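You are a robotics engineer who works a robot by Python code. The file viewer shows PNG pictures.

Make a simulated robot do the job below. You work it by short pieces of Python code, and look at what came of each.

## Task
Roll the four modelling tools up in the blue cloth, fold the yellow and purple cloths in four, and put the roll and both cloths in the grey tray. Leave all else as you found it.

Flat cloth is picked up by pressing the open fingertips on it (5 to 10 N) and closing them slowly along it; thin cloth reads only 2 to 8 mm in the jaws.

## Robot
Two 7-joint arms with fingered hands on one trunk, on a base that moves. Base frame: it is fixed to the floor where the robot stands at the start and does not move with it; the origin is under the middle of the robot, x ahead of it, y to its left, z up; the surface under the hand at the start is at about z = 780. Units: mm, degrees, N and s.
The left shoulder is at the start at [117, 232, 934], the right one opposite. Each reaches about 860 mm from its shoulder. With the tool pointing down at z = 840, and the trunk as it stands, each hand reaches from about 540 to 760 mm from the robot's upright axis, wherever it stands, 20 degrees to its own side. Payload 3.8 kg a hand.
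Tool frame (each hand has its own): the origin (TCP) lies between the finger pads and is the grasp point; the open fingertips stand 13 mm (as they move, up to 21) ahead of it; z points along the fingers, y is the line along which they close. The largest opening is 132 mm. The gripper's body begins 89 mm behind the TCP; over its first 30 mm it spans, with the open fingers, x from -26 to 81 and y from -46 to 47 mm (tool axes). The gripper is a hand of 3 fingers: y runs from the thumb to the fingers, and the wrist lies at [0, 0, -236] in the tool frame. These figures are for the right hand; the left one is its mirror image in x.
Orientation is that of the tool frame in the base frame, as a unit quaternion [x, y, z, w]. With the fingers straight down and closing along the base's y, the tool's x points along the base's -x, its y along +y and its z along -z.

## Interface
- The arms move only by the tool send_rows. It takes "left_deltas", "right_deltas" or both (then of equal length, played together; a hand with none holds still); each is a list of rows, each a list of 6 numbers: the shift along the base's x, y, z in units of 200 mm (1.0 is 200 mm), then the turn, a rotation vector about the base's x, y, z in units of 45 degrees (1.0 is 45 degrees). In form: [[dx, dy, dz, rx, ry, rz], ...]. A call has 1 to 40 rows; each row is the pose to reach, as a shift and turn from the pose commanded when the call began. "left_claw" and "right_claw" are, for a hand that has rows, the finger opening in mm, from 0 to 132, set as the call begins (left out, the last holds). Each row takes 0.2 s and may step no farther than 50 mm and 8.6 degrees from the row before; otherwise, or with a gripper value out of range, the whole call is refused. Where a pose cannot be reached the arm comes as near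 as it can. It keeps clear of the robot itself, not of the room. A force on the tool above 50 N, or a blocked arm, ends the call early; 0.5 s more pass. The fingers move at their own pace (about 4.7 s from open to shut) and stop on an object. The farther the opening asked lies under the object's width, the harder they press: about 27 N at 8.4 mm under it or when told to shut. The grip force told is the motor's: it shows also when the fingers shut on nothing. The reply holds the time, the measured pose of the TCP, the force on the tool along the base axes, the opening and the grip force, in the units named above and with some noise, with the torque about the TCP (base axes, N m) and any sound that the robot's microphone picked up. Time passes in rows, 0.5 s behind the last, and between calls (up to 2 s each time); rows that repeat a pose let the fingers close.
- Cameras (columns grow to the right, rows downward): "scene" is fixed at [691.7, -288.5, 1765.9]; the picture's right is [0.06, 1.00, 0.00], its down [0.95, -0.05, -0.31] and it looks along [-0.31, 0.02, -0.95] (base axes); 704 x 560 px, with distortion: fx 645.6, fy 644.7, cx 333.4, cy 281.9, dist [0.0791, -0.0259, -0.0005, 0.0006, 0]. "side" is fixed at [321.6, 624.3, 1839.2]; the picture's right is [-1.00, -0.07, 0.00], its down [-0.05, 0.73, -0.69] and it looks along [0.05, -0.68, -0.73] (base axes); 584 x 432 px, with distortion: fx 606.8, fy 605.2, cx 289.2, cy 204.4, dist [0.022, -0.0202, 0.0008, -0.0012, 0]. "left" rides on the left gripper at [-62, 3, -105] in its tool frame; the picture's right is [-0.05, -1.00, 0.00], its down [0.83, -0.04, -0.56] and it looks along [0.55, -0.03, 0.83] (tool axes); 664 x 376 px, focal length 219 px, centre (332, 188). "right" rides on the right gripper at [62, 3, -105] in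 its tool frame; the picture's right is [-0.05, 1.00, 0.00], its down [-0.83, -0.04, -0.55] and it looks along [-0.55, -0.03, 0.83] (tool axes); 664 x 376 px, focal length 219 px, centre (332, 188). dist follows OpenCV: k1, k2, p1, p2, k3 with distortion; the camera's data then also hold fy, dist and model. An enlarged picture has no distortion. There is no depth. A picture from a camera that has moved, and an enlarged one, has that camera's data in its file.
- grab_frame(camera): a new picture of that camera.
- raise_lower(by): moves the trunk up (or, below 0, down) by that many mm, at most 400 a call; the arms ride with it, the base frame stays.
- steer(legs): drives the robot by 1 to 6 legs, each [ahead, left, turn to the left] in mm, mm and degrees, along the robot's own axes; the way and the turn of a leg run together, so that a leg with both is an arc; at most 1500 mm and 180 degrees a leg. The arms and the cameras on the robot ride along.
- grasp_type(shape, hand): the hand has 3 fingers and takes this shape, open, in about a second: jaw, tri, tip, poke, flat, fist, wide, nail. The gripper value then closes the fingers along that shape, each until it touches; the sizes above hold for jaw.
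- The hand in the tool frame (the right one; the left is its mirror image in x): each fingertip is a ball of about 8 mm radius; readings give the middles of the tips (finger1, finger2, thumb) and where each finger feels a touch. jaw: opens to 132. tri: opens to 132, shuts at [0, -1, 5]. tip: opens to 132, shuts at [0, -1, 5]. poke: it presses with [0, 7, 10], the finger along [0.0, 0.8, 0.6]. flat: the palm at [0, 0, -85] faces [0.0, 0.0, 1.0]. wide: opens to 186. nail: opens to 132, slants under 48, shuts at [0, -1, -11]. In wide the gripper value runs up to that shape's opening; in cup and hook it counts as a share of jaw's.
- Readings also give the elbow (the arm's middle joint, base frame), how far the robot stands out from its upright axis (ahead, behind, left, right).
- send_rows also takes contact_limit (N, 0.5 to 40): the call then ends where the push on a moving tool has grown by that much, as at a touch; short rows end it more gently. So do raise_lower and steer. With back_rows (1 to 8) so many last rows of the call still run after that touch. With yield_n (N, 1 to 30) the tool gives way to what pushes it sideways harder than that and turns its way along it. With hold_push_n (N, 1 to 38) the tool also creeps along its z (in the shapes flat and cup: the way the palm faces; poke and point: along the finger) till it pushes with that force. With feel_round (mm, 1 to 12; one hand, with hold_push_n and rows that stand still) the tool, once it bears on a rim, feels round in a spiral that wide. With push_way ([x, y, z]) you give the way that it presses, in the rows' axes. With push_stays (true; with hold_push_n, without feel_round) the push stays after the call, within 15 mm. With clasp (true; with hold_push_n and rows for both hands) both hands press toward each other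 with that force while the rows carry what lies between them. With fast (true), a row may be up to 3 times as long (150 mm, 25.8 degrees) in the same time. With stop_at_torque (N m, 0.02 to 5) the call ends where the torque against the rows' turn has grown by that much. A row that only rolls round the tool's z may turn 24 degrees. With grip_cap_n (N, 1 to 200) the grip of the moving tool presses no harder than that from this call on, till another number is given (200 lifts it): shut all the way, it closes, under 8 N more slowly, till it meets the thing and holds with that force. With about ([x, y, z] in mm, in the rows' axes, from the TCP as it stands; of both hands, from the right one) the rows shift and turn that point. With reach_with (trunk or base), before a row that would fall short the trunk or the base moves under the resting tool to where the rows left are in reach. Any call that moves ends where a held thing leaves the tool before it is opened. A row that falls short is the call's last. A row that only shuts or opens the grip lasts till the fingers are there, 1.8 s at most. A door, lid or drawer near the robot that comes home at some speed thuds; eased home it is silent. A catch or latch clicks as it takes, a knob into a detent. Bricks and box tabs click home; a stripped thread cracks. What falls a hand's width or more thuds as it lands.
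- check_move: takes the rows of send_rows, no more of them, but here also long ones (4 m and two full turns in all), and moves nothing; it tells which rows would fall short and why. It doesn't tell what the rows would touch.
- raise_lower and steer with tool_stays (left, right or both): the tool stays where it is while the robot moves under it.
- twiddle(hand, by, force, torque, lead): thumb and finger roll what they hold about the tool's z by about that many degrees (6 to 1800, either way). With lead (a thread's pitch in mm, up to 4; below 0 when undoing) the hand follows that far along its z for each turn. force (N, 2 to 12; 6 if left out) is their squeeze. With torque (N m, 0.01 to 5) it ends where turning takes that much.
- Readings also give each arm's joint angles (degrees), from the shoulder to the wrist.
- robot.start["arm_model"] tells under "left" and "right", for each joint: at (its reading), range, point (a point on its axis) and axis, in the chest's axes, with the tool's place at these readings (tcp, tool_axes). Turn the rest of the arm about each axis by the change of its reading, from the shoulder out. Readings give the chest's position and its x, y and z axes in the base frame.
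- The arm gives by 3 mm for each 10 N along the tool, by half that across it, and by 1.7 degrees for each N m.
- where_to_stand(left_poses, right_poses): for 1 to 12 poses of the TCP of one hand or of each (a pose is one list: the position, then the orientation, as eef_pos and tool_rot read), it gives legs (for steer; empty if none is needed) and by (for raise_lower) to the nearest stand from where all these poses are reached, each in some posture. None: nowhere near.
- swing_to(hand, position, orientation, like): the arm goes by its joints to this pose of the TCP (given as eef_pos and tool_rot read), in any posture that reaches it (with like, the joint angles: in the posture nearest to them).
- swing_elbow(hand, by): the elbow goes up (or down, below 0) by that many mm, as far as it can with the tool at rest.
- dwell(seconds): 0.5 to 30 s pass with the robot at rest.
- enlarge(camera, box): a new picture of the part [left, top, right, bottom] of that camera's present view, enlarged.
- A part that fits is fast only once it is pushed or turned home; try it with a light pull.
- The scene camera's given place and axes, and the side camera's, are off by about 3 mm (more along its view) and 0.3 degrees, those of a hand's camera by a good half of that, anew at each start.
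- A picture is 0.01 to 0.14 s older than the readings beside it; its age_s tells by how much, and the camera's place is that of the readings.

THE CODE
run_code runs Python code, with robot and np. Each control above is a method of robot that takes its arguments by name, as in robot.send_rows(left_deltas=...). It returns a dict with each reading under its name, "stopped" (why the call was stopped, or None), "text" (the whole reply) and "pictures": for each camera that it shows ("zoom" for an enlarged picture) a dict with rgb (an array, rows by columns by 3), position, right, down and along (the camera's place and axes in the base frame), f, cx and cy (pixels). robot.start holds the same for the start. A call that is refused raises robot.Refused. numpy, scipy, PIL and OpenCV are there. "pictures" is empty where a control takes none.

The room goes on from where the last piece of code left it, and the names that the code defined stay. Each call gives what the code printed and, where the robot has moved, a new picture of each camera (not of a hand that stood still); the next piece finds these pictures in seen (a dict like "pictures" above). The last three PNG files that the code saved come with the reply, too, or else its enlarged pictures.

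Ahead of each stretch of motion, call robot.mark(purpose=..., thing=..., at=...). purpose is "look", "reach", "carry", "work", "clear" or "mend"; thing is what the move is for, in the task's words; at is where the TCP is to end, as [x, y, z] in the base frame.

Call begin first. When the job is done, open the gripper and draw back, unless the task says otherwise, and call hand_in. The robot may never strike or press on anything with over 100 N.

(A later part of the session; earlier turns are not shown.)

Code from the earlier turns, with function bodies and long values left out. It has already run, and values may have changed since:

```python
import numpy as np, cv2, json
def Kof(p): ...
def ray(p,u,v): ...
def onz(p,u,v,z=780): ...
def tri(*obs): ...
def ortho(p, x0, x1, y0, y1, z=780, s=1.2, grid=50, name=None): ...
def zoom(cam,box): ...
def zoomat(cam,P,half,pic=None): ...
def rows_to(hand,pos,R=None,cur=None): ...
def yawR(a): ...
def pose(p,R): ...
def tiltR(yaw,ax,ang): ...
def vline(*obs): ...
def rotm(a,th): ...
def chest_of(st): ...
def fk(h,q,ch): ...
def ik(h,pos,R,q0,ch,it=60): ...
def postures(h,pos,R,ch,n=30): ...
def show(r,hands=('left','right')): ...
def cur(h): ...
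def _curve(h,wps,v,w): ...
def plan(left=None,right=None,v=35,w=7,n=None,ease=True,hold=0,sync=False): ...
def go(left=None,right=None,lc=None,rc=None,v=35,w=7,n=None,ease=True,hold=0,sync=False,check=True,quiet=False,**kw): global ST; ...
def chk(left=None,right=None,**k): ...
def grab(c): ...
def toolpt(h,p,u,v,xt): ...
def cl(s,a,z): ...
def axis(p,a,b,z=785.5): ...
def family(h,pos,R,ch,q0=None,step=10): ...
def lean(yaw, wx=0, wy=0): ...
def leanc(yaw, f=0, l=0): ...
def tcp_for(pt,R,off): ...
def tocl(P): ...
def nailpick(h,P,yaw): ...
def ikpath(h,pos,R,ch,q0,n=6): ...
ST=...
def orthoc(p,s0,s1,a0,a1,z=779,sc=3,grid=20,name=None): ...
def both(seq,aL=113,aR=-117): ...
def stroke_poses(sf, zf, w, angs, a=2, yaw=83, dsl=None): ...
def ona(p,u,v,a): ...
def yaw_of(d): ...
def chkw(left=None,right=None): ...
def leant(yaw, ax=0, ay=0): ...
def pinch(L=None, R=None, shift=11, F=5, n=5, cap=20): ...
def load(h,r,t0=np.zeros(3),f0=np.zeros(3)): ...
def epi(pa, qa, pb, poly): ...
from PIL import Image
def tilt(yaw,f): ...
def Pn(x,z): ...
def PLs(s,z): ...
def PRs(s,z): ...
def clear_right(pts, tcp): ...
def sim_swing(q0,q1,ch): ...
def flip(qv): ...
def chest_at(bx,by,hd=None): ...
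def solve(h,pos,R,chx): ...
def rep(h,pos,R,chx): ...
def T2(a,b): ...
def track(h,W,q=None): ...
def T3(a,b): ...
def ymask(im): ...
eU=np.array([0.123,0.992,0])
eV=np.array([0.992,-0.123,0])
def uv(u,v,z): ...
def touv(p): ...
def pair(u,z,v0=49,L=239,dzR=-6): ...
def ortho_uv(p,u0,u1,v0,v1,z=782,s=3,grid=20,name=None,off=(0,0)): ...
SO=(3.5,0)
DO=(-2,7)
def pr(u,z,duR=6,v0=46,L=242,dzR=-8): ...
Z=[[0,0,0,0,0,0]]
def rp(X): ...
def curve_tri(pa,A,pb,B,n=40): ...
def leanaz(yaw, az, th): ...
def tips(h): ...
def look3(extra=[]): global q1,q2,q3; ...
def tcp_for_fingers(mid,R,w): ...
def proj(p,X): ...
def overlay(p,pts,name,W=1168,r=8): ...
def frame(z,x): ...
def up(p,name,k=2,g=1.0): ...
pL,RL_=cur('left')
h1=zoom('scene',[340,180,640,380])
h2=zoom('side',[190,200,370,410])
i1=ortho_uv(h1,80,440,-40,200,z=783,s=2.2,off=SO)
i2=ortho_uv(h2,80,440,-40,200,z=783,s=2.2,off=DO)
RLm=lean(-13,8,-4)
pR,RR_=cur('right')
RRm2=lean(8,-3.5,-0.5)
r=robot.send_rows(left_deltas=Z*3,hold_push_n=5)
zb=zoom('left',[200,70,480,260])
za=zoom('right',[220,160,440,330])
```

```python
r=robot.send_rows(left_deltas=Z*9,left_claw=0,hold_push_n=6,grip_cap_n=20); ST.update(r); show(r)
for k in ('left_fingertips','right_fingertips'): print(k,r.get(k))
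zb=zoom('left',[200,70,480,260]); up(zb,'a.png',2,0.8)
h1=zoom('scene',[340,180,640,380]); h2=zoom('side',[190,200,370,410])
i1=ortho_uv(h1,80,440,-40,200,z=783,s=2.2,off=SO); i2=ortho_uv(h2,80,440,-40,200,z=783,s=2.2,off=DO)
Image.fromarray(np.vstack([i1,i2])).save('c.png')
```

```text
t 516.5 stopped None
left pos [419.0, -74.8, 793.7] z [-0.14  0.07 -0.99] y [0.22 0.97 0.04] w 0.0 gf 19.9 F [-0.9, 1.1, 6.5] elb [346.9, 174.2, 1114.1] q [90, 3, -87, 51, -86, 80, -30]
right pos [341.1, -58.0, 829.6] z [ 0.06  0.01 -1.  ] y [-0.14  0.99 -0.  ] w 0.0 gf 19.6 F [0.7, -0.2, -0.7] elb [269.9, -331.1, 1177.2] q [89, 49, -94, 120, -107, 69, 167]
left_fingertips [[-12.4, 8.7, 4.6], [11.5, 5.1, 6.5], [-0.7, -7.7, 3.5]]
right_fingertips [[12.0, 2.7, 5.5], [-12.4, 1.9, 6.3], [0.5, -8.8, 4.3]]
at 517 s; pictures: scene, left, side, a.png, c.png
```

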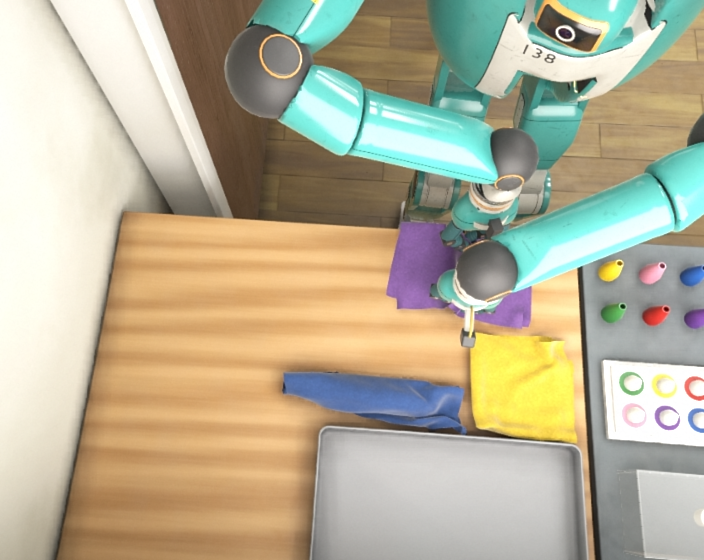

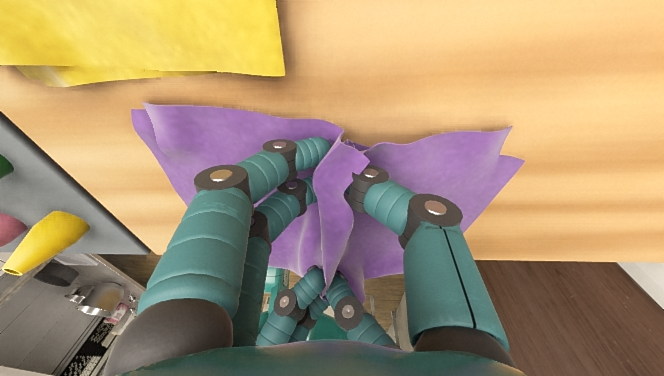

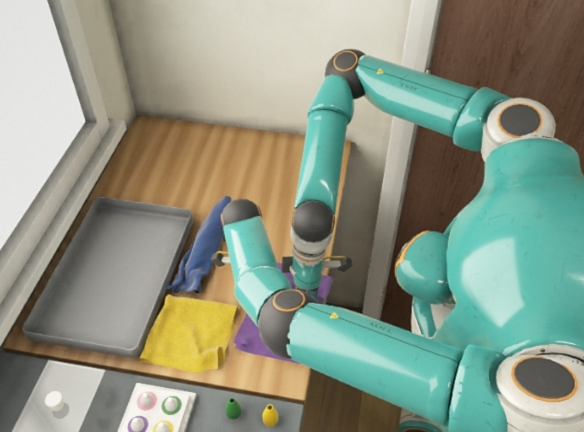

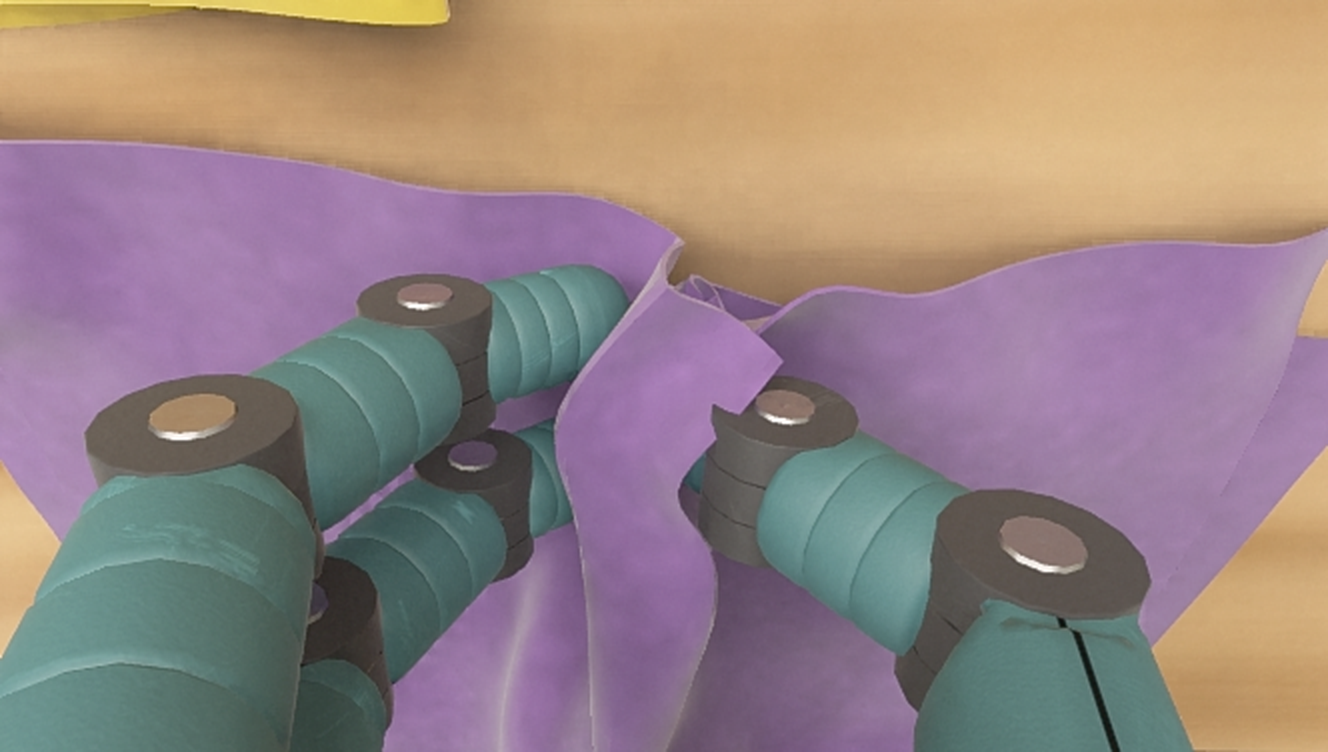

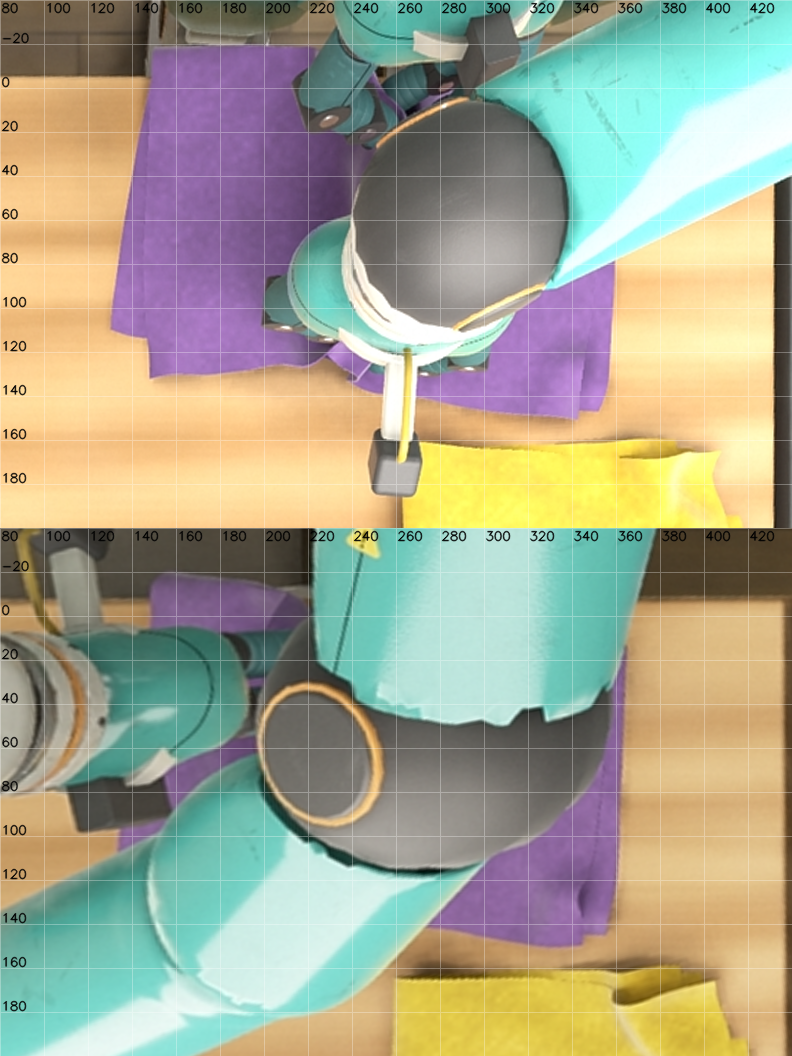

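```python
pL,RL_=cur('left'); pR,RR_=cur('right'); print(touv(pL),touv(pR),np.linalg.norm(pL-pR))
def pair(u,v,z,ang,sp=82,dz=18,out=9,yo=(0,0),tv=0):
    # ang: direction from right hand to left hand, degrees from +v toward +u; z is the right hand's height
    a=np.radians(ang); d=np.cos(a)*eV+np.sin(a)*eU; d=np.r_[d[:2],0]
    m=uv(u,v,z); az=ang-7
    Lr=lean(az+yo[0],out*np.cos(np.radians(az))+tv,out*np.sin(np.radians(az))); Rr=lean(az+yo[1],-out*np.cos(np.radians(az))+tv,-out*np.sin(np.radians(az)))
    return (m+d*sp/2-[0,0,dz],Lr),(m-d*sp/2,Rr)
P=[pair(247,72,850,-4,sp=80,dz=28,out=7,yo=(-2,19)),pair(243,72,895,6,out=8,yo=(0,14)),pair(225,65,940,35,yo=(0,8)),pair(195,50,958,70,yo=(0,3),tv=5),pair(176,40,955,90,tv=9)]
Wl=[a for a,b in P]; Wr=[b for a,b in P]
track('left',Wl); track('right',Wr); print([np.linalg.norm(a[0]-b[0]).round(1) for a,b in P])
chkw(Wl,Wr)
```

```text
[244.5864 110.6884] [251.6703  31.3452] 87.40400448492045
l [420. -76. 822.] err 0.1 [92, 8, -85, 59, -86, 78, -26] elb [ 360.  195. 1132.] 
l [421. -73. 877.] err 0.1 [96, 12, -82, 65, -82, 82, -13] elb [ 371.  209. 1162.] 
l [407. -70. 922.] err 0.0 [99, 19, -80, 76, -80, 80, 21] elb [ 381.  239. 1189.] 
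l [371. -80. 940.] err 0.0 [100, 22, -80, 84, -78, 76, 62] elb [ 383.  249. 1202.] 
l [345. -94. 937.] err 0.1 [101, 20, -81, 86, -77, 73, 86] elb [ 381.  240. 1203.] 
r [342. -60. 850.] err 0.0 [91, 50, -94, 124, -109, 71, 171] elb [ 270. -331. 1191.] clr 181
r [339. -71. 895.] err 0.0 [95, 56, -91, 129, -104, 72, 165] elb [ 255. -350. 1223.] clr 157
r [ 335. -108.  940.] err 0.0 [98, 69, -89, 133, -95, 68, 132] elb [ 203. -395. 1257.] clr 91
r [ 334. -153.  958.] err 0.0 [97, 77, -88, 125, -78, 69, 82] elb [ 166. -420. 1263.] clr 53
r [ 335. -175.  955.] err 0.0 [95, 77, -87, 118, -71, 74, 56] elb [ 166. -422. 1255.] clr 52
[np.float64(84.7), np.float64(83.9), np.float64(83.9), np.float64(83.9), np.float64(83.9)]
every row is in reach
at 517 s; pictures: scene, side
```

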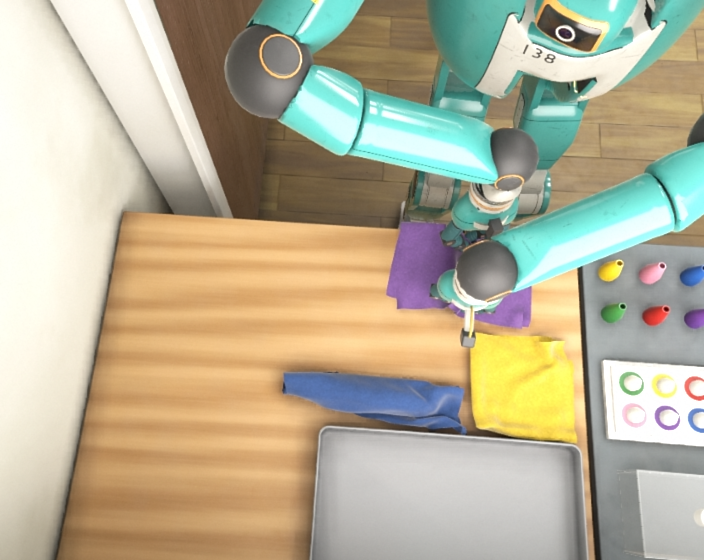

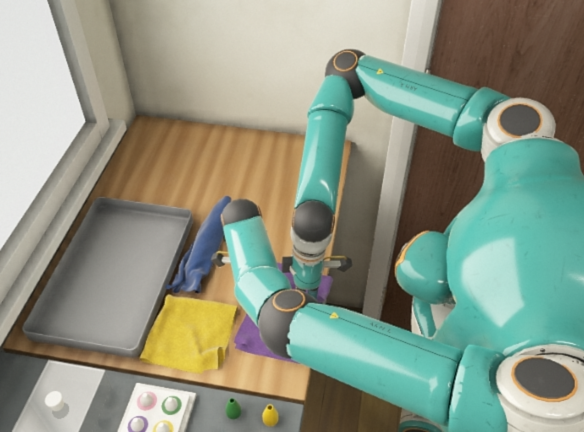

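```python
import inspect
print(cur('left'),cur('right'))
print(ST['text'])
```

```text
(array([419. , -74.8, 793.7]), Rotation.from_matrix(array([[-0.96442759,  0.22386212, -0.14058866],
                            [ 0.21587496,  0.97391583,  0.06989957],
                            [ 0.15256939,  0.0370635 , -0.98759753]]))) (array([341.1, -58. , 829.6]), Rotation.from_matrix(array([[-0.9877119 , -0.14360774,  0.06166044],
                            [-0.14348376,  0.98963161,  0.006457  ],
                            [-0.0619484 , -0.00246962, -0.9980763 ]])))
t: 516.5
left_eef_pos: [419.0, -74.8, 793.7]
left_tool_rot: [0.111, 0.991, 0.027, -0.074]
left_wrist_force: [-0.9, 1.1, 6.5]
left_mean force: [-0.9, 0.98, 5.83]
left_torque: [0.06, -0.07, -0.01]
left_gripper_width: 0.0
left_grasp_force: 19.9
left_shape: jaw
left_fingertips: [[-12.4, 8.7, 4.6], [11.5, 5.1, 6.5], [-0.7, -7.7, 3.5]]
left_joint angles: [90.4, 3.1, -86.9, 50.7, -85.9, 79.5, -30.2]
left_elbow: [346.9, 174.2, 1114.1]
right_eef_pos: [341.1, -58.0, 829.6]
right_tool_rot: [-0.072, 0.997, 0.001, 0.031]
right_wrist_force: [0.7, -0.2, -0.7]
right_mean force: [0.66, -0.14, -0.62]
right_torque: [-0.03, -0.04, 0.0]
right_gripper_width: 0.0
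right_grasp_force: 19.6
right_shape: jaw
right_fingertips: [[12.0, 2.7, 5.5], [-12.4, 1.9, 6.3], [0.5, -8.8, 4.3]]
right_joint angles: [88.6, 48.9, -94.1, 120.3, -106.6, 68.6, 167.2]
right_elbow: [269.9, -331.1, 1177.2]
left joints allow a turn about the tool's z of: [140.0, -200.0]
trunk travel left (down, up): [-474.0, 8.0]
robot x, y, heading: [0.8, 88.9, -8.1]
stands out: [540.0, 280.0, 320.0, 450.0]
chest position: [-8.9, 89.3, 1177.5]
chest axes: [[0.9776, -0.1371, -0.1596], [0.1388, 0.9903, -0.0001], [0.1581, -0.022, 0.9872]]
stops so far: 2
at 517 s; pictures: none, as the robot has not moved
```

```python
ps=grab('scene'); up(ps,'s.png',1.6)
pd=grab('side'); up(pd,'d.png',2)
ortho_uv(zoom('scene',[130,0,480,300]) if False else ps,-40,460,-60,600,z=782,s=1.6,grid=40,name='o.png',off=SO)
for PP in ([pair(247,72,850,-4,sp=80,dz=28,out=7,yo=(-2,19)),pair(243,75,895,6,out=8,yo=(0,14)),pair(230,78,940,35,yo=(0,8),tv=5),pair(205,75,958,70,yo=(0,3),tv=14),pair(182,70,955,90,tv=22)],):
    track('left',[p[0] for p in PP]); track('right',[p[1] for p in PP])
```

```text
l [420. -76. 822.] err 0.1 [92, 8, -85, 59, -86, 78, -26] elb [ 360.  195. 1132.] 
l [424. -73. 877.] err 0.1 [96, 12, -82, 64, -82, 82, -14] elb [ 370.  208. 1162.] 
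l [421. -66. 922.] err 0.0 [98, 18, -78, 67, -76, 83, 14] elb [ 379.  233. 1181.] 
l [397. -73. 940.] err 0.0 [98, 20, -78, 71, -70, 81, 49] elb [ 382.  244. 1186.] 
l [376. -91. 937.] err 0.1 [98, 17, -78, 67, -65, 81, 68] elb [ 378.  228. 1180.] 
r [342. -60. 850.] err 0.0 [91, 50, -94, 124, -109, 71, 171] elb [ 270. -331. 1191.] clr 181
r [342. -71. 895.] err 0.0 [95, 55, -91, 128, -104, 72, 164] elb [ 255. -350. 1223.] clr 158
r [ 348. -105.  940.] err 0.0 [98, 66, -88, 126, -88, 70, 126] elb [ 216. -385. 1253.] clr 106
r [ 360. -146.  958.] err 0.0 [96, 68, -85, 111, -70, 78, 75] elb [ 204. -397. 1247.] clr 89
r [ 366. -173.  955.] err 0.0 [93, 65, -84, 98, -63, 88, 48] elb [ 218. -388. 1230.] clr 104
at 517 s; pictures: s.png, d.png, o.png
```

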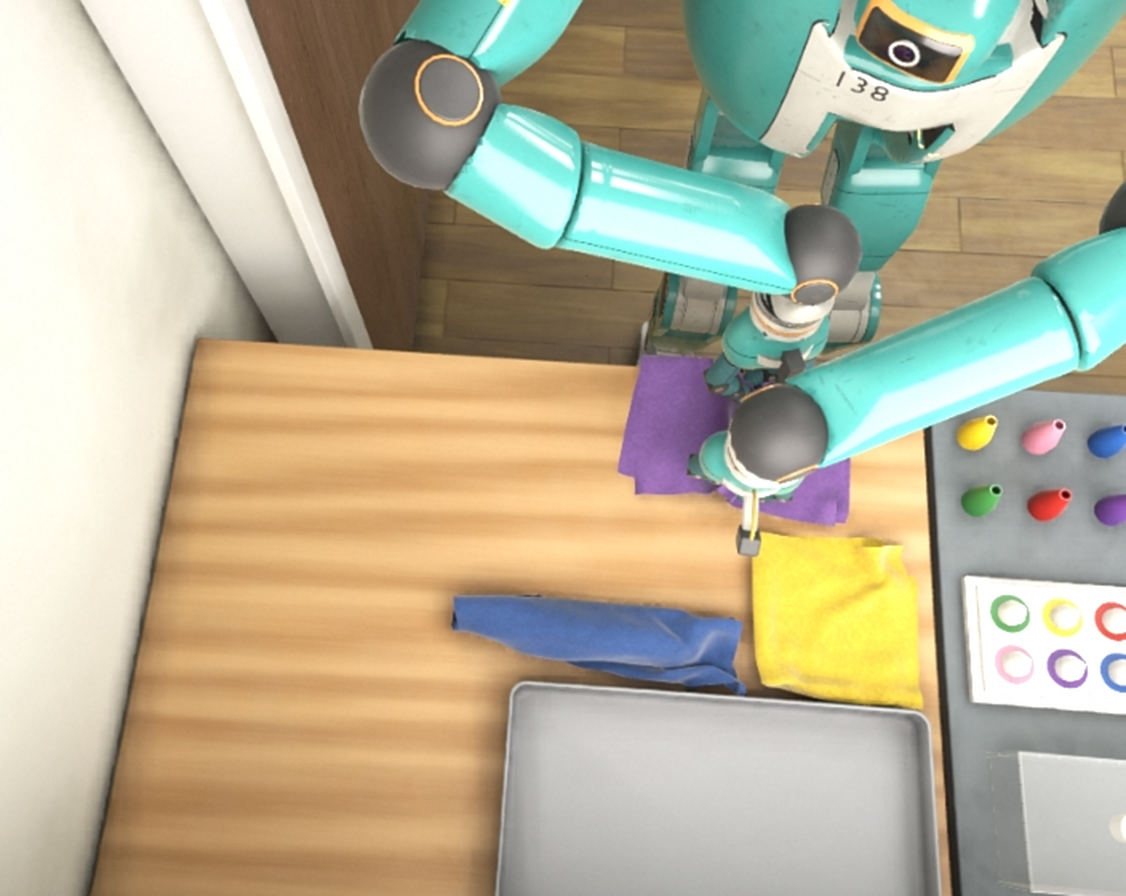

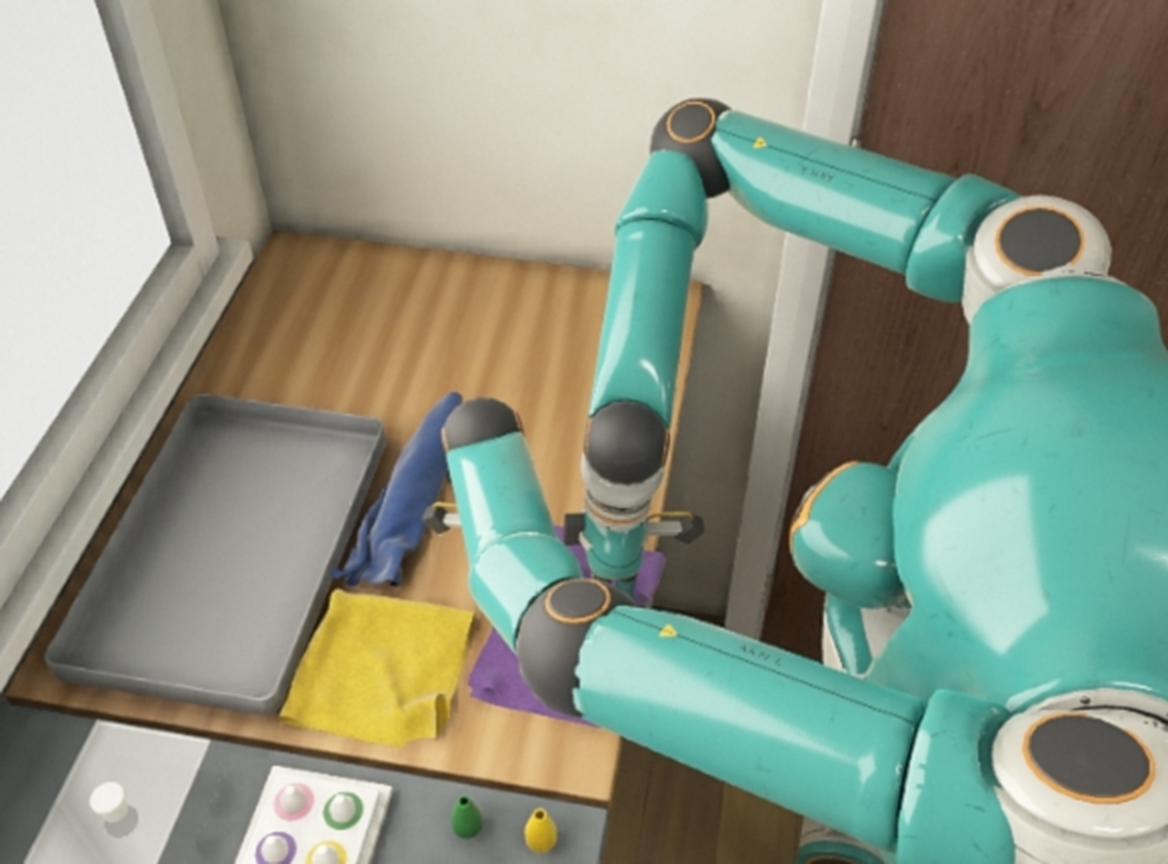

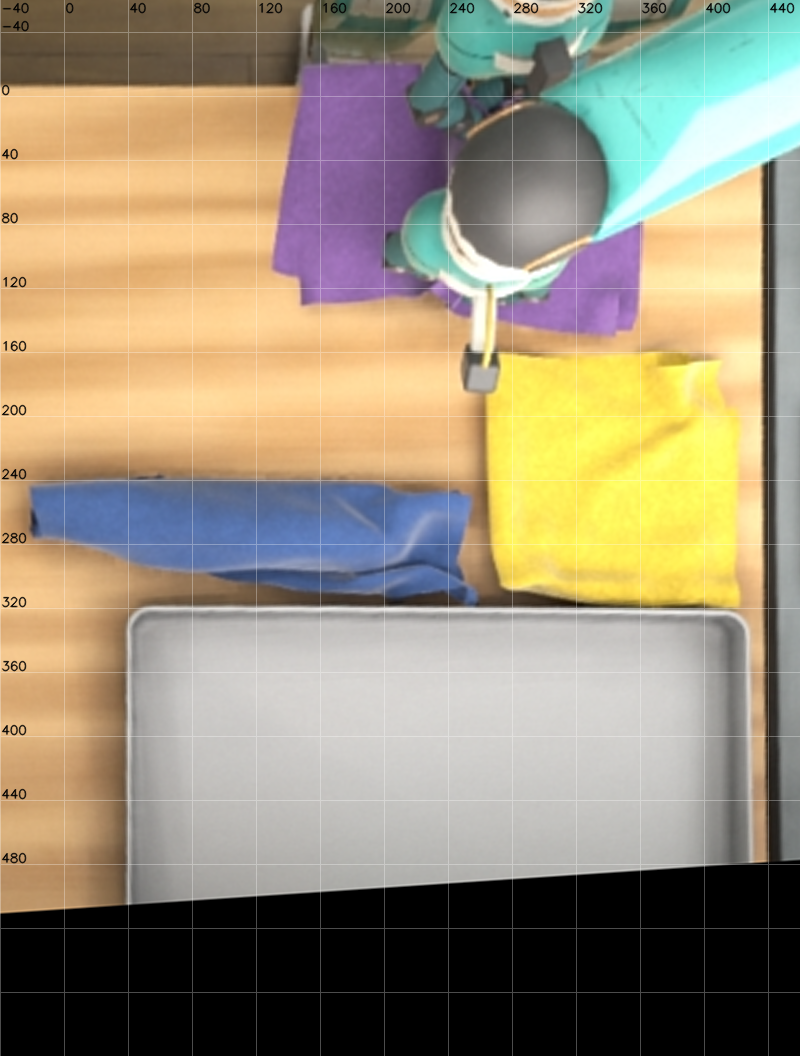

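```python
P=[pair(247,72,850,-4,sp=80,dz=28,out=7,yo=(-2,19)),pair(243,75,895,6,out=8,yo=(0,14)),pair(230,76,940,35,yo=(0,8),tv=6),pair(205,64,958,70,yo=(0,3),tv=18),pair(180,42,955,90,tv=26)]
track('left',[p[0] for p in P]); track('right',[p[1] for p in P])
chkw([p[0] for p in P],[p[1] for p in P])
ortho_uv(pd,-40,460,200,680,z=810,s=2,grid=20,name='o.png',off=DO)
```

```text
l [420. -76. 822.] err 0.1 [92, 8, -85, 59, -86, 78, -26] elb [ 360.  195. 1132.] 
l [424. -73. 877.] err 0.1 [96, 12, -82, 64, -82, 82, -14] elb [ 370.  208. 1162.] 
l [419. -66. 922.] err 0.0 [97, 18, -78, 67, -75, 84, 13] elb [ 379.  233. 1179.] 
l [386. -72. 940.] err 0.0 [97, 19, -77, 69, -67, 83, 48] elb [ 382.  243. 1180.] 
l [348. -90. 937.] err 0.0 [97, 17, -78, 71, -62, 81, 70] elb [ 379.  233. 1175.] 
r [342. -60. 850.] err 0.0 [91, 50, -94, 124, -109, 71, 171] elb [ 270. -331. 1191.] clr 181
r [342. -71. 895.] err 0.0 [95, 55, -91, 128, -104, 72, 164] elb [ 255. -350. 1223.] clr 158
r [ 346. -104.  940.] err 0.0 [98, 66, -88, 125, -87, 70, 125] elb [ 217. -384. 1252.] clr 107
r [ 349. -145.  958.] err 0.0 [95, 68, -85, 110, -67, 80, 74] elb [ 208. -394. 1244.] clr 94
r [ 338. -171.  955.] err 0.0 [92, 66, -84, 101, -61, 89, 50] elb [ 212. -394. 1228.] clr 96
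every row is in reach
at 517 s; pictures: scene, side, o.png
```

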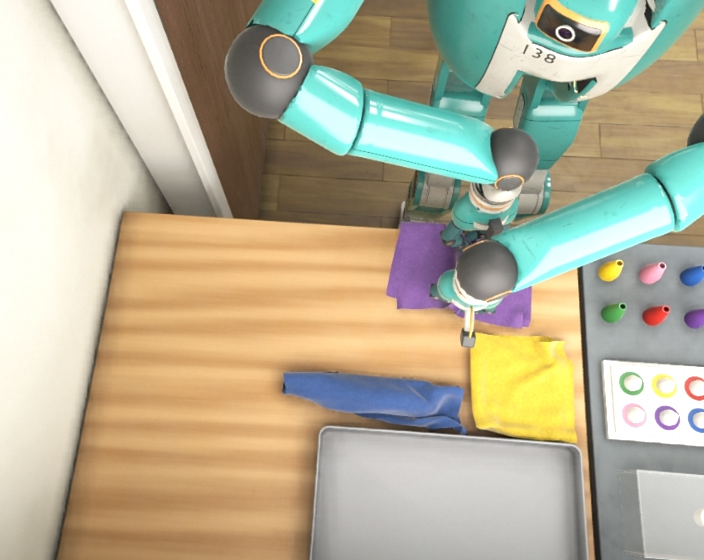

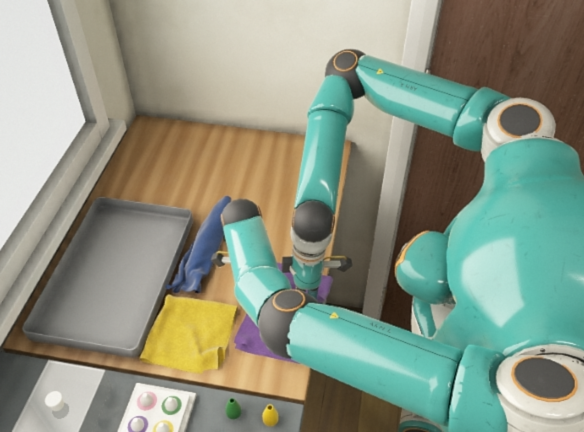

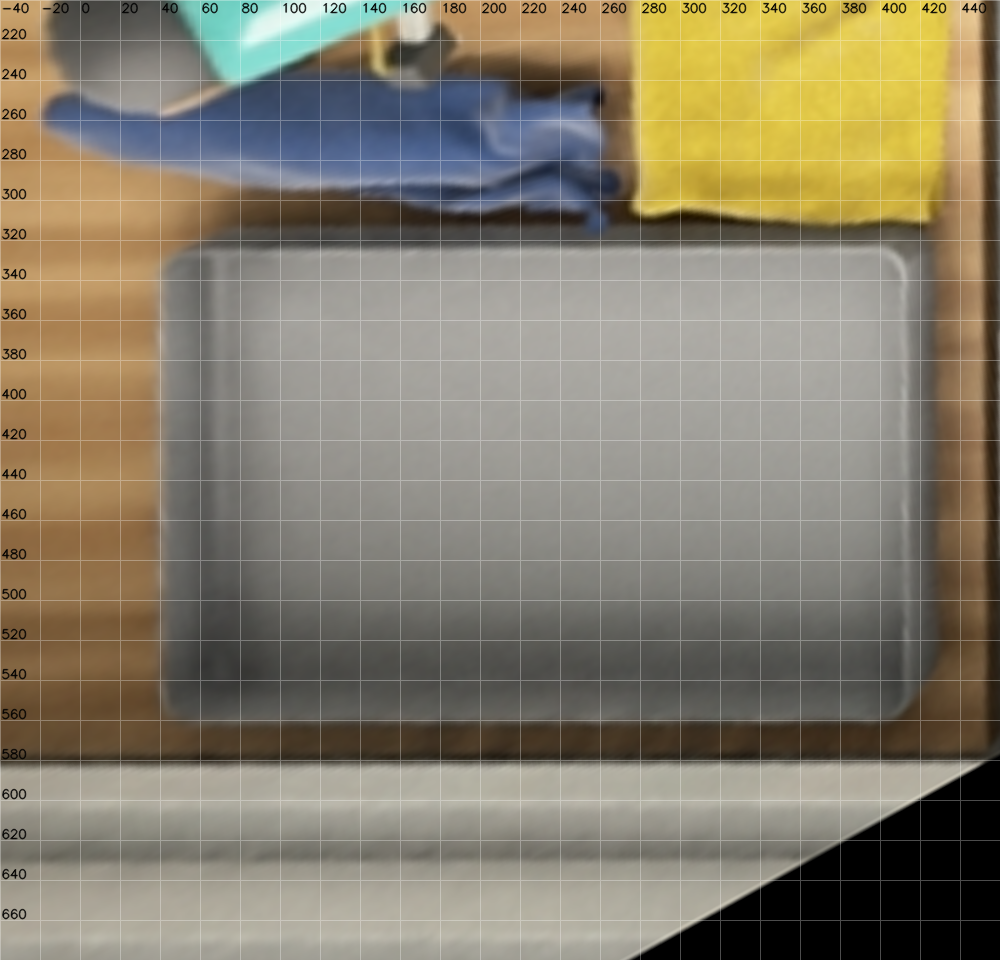

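```python
robot.mark(purpose='work',thing='purple cloth',at=[float(x) for x in P[-1][1][0]])
r=go(left=[p[0] for p in P],right=[p[1] for p in P],v=16,w=6,sync=True,hold=2)
print(ST['left_fingertips'],ST['right_fingertips'])
up(zoom('scene',[330,170,570,360]),'a.png',1.3)
up(zoom('side',[200,220,400,370]),'b.png',1.6)
```

```text
t 521.2 stopped None
left pos [348.0, -90.1, 933.9] z [-0.45 -0.14 -0.88] y [-0.89  0.16  0.43] w 0.0 gf 19.7 F [-0.3, -0.9, -0.4] elb [379.3, 232.0, 1175.0] q [97, 17, -79, 71, -62, 80, 70]
right pos [338.0, -171.3, 955.4] z [-0.42  0.15 -0.89] y [-0.9   0.09  0.44] w 0.0 gf 20.1 F [-0.1, 1.4, -0.6] elb [210.9, -395.9, 1224.0] q [90, 66, -82, 101, -61, 90, 50]
  >> ["left joints allow a turn about the tool's z of: [240.0, -150.0]", "right joints allow a turn about the tool's z of: [130.0, -230.0]", 'stops so far: 2']
[[-12.7, 8.2, 3.8], [11.5, 5.1, 6.5], [-0.3, -7.1, 3.9]] [[12.3, 1.6, 3.7], [-12.4, 1.9, 6.3], [0.5, -8.8, 4.3]]
at 522 s; pictures: scene, right, left, side, a.png, b.png
```

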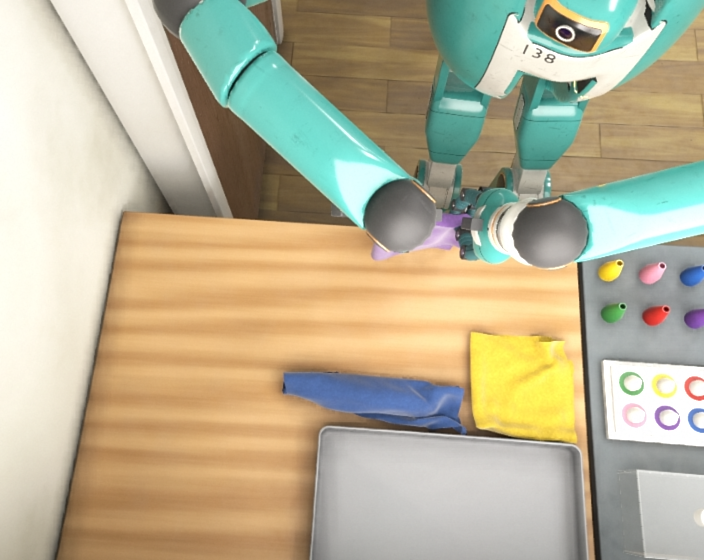

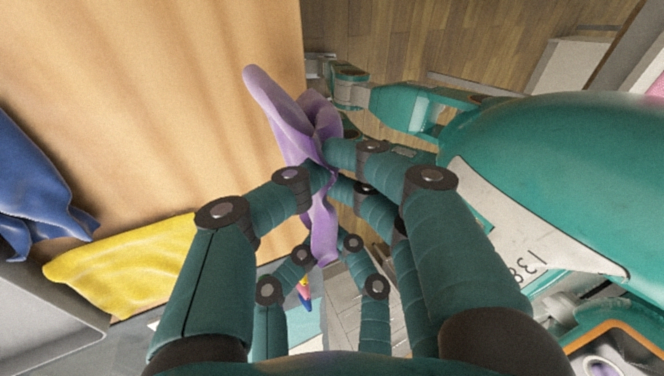

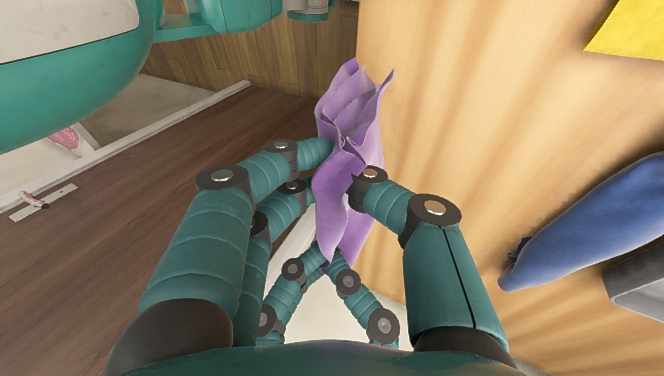

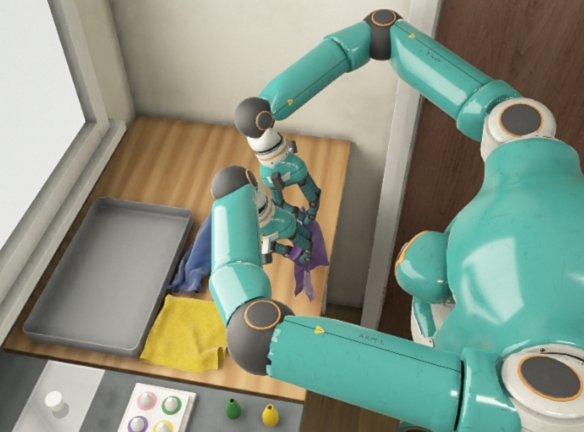

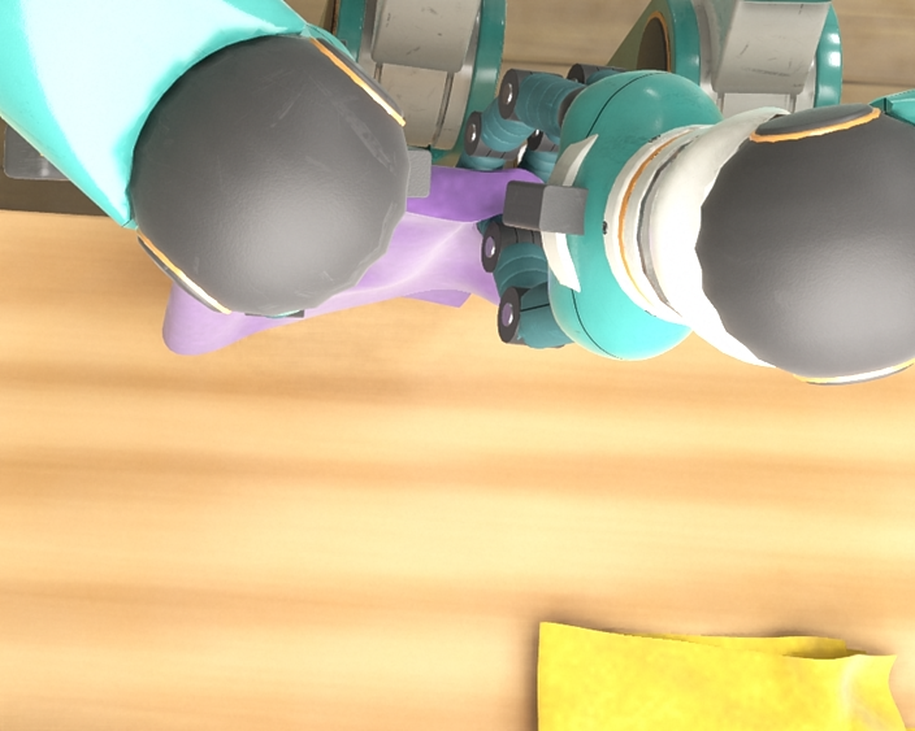

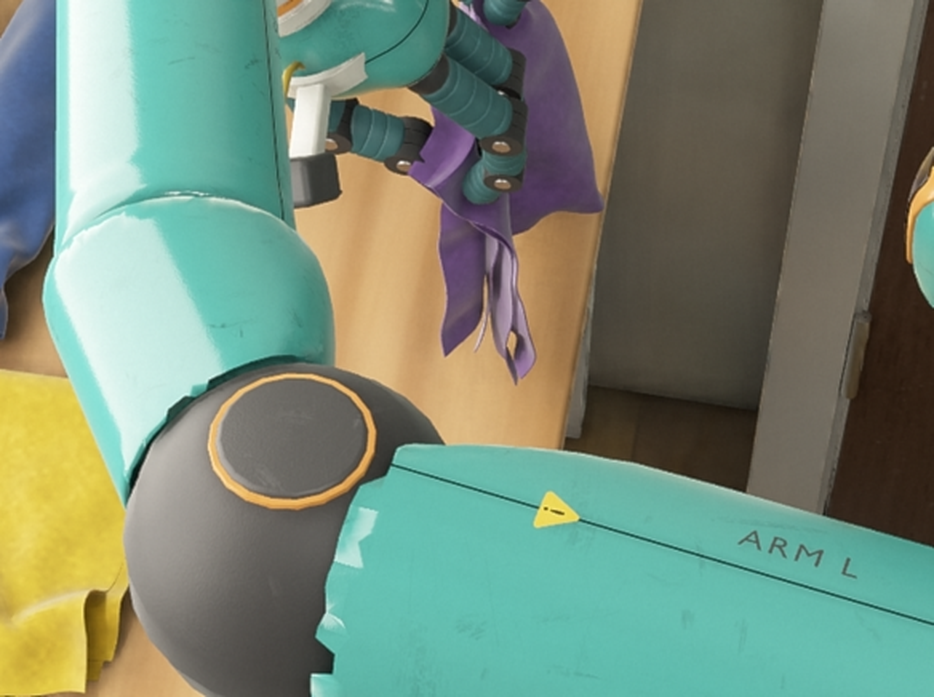

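```python
zl=zoom('left',[280,40,440,200]); up(zl,'a.png',1.0)
zr=zoom('right',[220,40,380,200]); up(zr,'b.png',1.0)
zd=zoom('side',[260,200,360,320]); up(zd,'c.png',1.0)
zs=zoom('scene',[360,190,480,280])
print(zl['rgb'].shape,zr['rgb'].shape,zd['rgb'].shape,zs['rgb'].shape)
```

```text
(376, 664, 3) (376, 664, 3) (436, 584, 3) (563, 704, 3)
at 522 s; pictures: a.png, b.png, c.png
```

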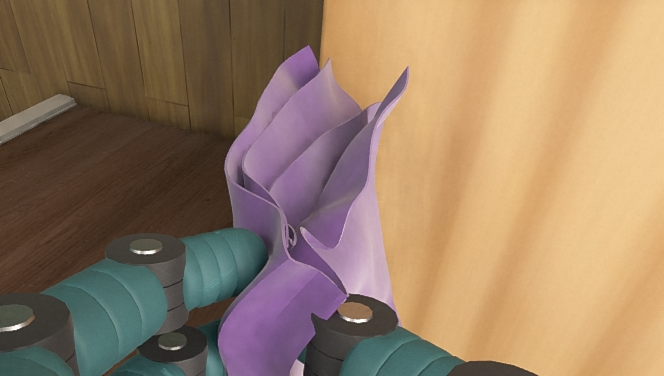

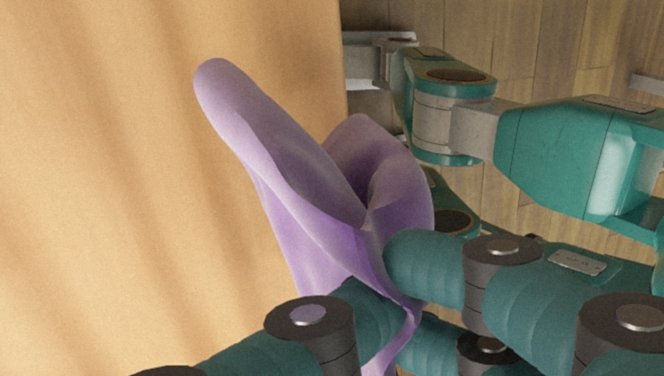

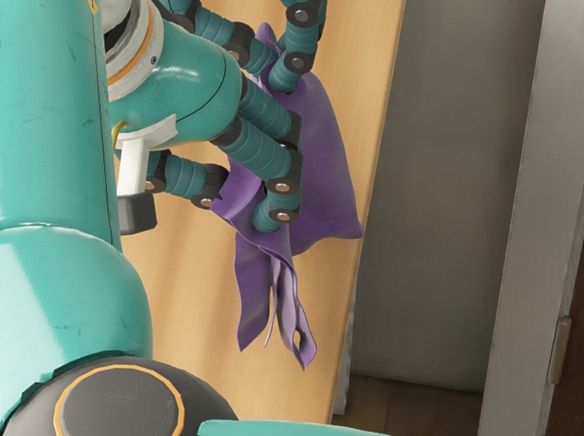

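```python
print('near outer L',rp(tri((zl,309,46),(zd,304,370))))
print('near inner L',rp(tri((zl,329,59),(zd,301,340))))
print('far outer L',rp(tri((zl,408,67),(zd,241,351))))
print('near R',rp(tri((zr,360,116),(zd,362,236))))
up(zs,'a.png',1.0)
print([ (touv(cur(h)[0]).round(0),cur(h)[0][2]) for h in('left','right')])
```

```text
near outer L ([250.0, 10.0], np.float64(836.8), [0.1, 0.1])
near inner L ([245.0, 17.0], np.float64(849.5), [6.2, 6.2])
far outer L ([250.0, 45.0], np.float64(844.7), [0.4, 0.4])
near R ([133.0, -6.0], np.float64(810.5), [0.5, 0.5])
[(array([221.,  42.]), np.float64(933.9)), (array([139.,  42.]), np.float64(955.4))]
at 522 s; pictures: a.png
```

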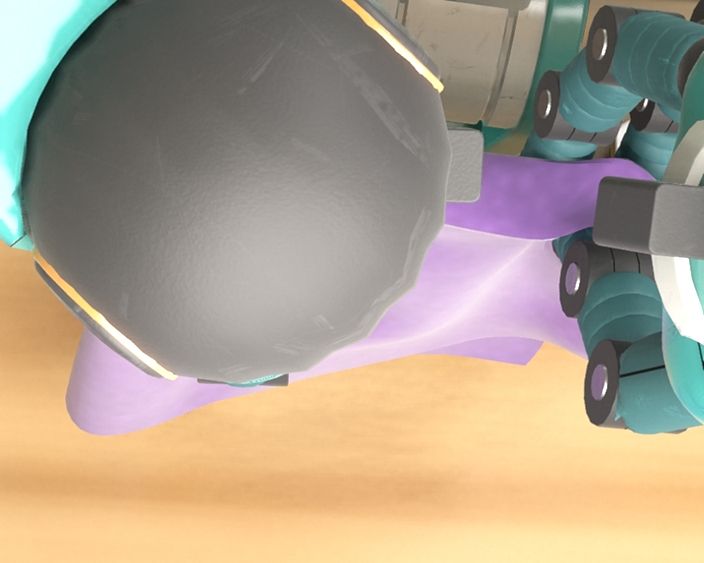

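```python
print('far R',rp(tri((zr,212,62),(zs,85,425))))
print('far outer L (scene)',rp(tri((zl,408,67),(zs,527,364))))
print('near R alt',[ (z, touv(onz(zd,362,236,z)).round(0)) for z in (810,820,830,840)])
print('nearL alt',[ (z, touv(onz(zd,304,370,z)).round(0)) for z in (810,820,830,840)])
```

```text
far R ([108.0, 52.0], np.float64(795.5), [0.2, 0.2])
far outer L (scene) ([230.0, 28.0], np.float64(786.7), [5.6, 5.6])
near R alt [(810, array([133.,  -6.])), (820, array([140.,  -7.])), (830, array([148.,  -7.])), (840, array([156.,  -8.]))]
nearL alt [(810, array([232.,  12.])), (820, array([238.,  11.])), (830, array([245.,  11.])), (840, array([252.,  10.]))]
at 522 s; pictures: none, as the robot has not moved
```

```python
path=[(60,945,0,30,25),(92,932,4,31,21),(126,914,10,29,16),(158,887,16,26,10),(183,853,22,20,4),(200,820,27,12,0)]
WL=[];WR=[]
for v_,z_,dv,dz,tv in path:
    (pl,Rl),(pr,Rr)=pair(178,v_,z_,90,sp=81,dz=dz,tv=tv)
    WL.append((pl-eV*dv,Rl)); WR.append((pr,Rr))
track('left',WL); track('right',WR)
if chkw(WL,WR):
    robot.mark(purpose='work',thing='purple cloth',at=[float(x) for x in WR[-1][0]])
    r=go(left=WL,right=WR,v=14,w=6,sync=True,hold=1)
    up(zoom('side',[170,220,350,370]),'b.png',1.6)
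    ortho_uv(zoom('scene',[330,200,530,380]),60,300,0,260,z=784,s=3.5,grid=20,name='o.png',off=SO)
```

```text
l [365. -95. 915.] err 0.1 [96, 15, -80, 65, -63, 80, 66] elb [ 375.  222. 1165.] 
l [393. -98. 901.] err 0.1 [96, 13, -81, 60, -66, 80, 63] elb [ 372.  212. 1163.] 
l [ 421. -102.  885.] err 0.1 [96, 11, -83, 55, -69, 77, 60] elb [ 368.  203. 1161.] 
l [ 447. -105.  861.] err 0.1 [96, 9, -85, 52, -74, 73, 59] elb [ 364.  195. 1154.] 
l [ 466. -107.  833.] err 0.1 [95, 8, -88, 51, -78, 68, 60] elb [ 360.  189. 1144.] 
l [ 477. -109.  808.] err 0.1 [93, 6, -91, 49, -82, 64, 61] elb [ 356.  184. 1132.] 
r [ 355. -175.  945.] err 0.0 [90, 64, -83, 97, -63, 90, 48] elb [ 219. -389. 1218.] clr 104
r [ 387. -179.  932.] err 0.1 [89, 62, -83, 92, -66, 88, 45] elb [ 227. -382. 1212.] clr 115
r [ 421. -183.  914.] err 0.1 [88, 60, -83, 88, -70, 84, 42] elb [ 234. -375. 1203.] clr 125
r [ 453. -187.  887.] err 0.1 [86, 58, -83, 85, -74, 78, 40] elb [ 239. -371. 1190.] clr 131
r [ 477. -190.  853.] err 0.1 [84, 56, -84, 83, -79, 70, 40] elb [ 241. -368. 1173.] clr 134
r [ 494. -192.  820.] err 0.1 [81, 54, -85, 80, -83, 64, 39] elb [ 243. -364. 1155.] clr 139
every row is in reach
t 526.4 stopped None
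left pos [477.4, -109.4, 808.4] z [-0.03 -0.16 -0.99] y [-0.99  0.12  0.01] w 0.0 gf 19.6 F [1.2, -4.1, -0.7] elb [355.9, 183.9, 1130.9] q [93, 6, -90, 49, -82, 64, 60]
right pos [493.6, -190.7, 819.4] z [ 0.01  0.15 -0.99] y [-0.99  0.12  0.01] w 0.0 gf 19.8 F [-1.8, 4.0, 0.2] elb [244.2, -362.9, 1155.1] q [81, 54, -85, 80, -83, 64, 39]
  >> ["left joints allow a turn about the tool's z of: [230.0, -110.0]", "right joints allow a turn about the tool's z of: [130.0, -210.0]", 'stops so far: 2']
at 527 s; pictures: scene, right, left, side, b.png, o.png
```

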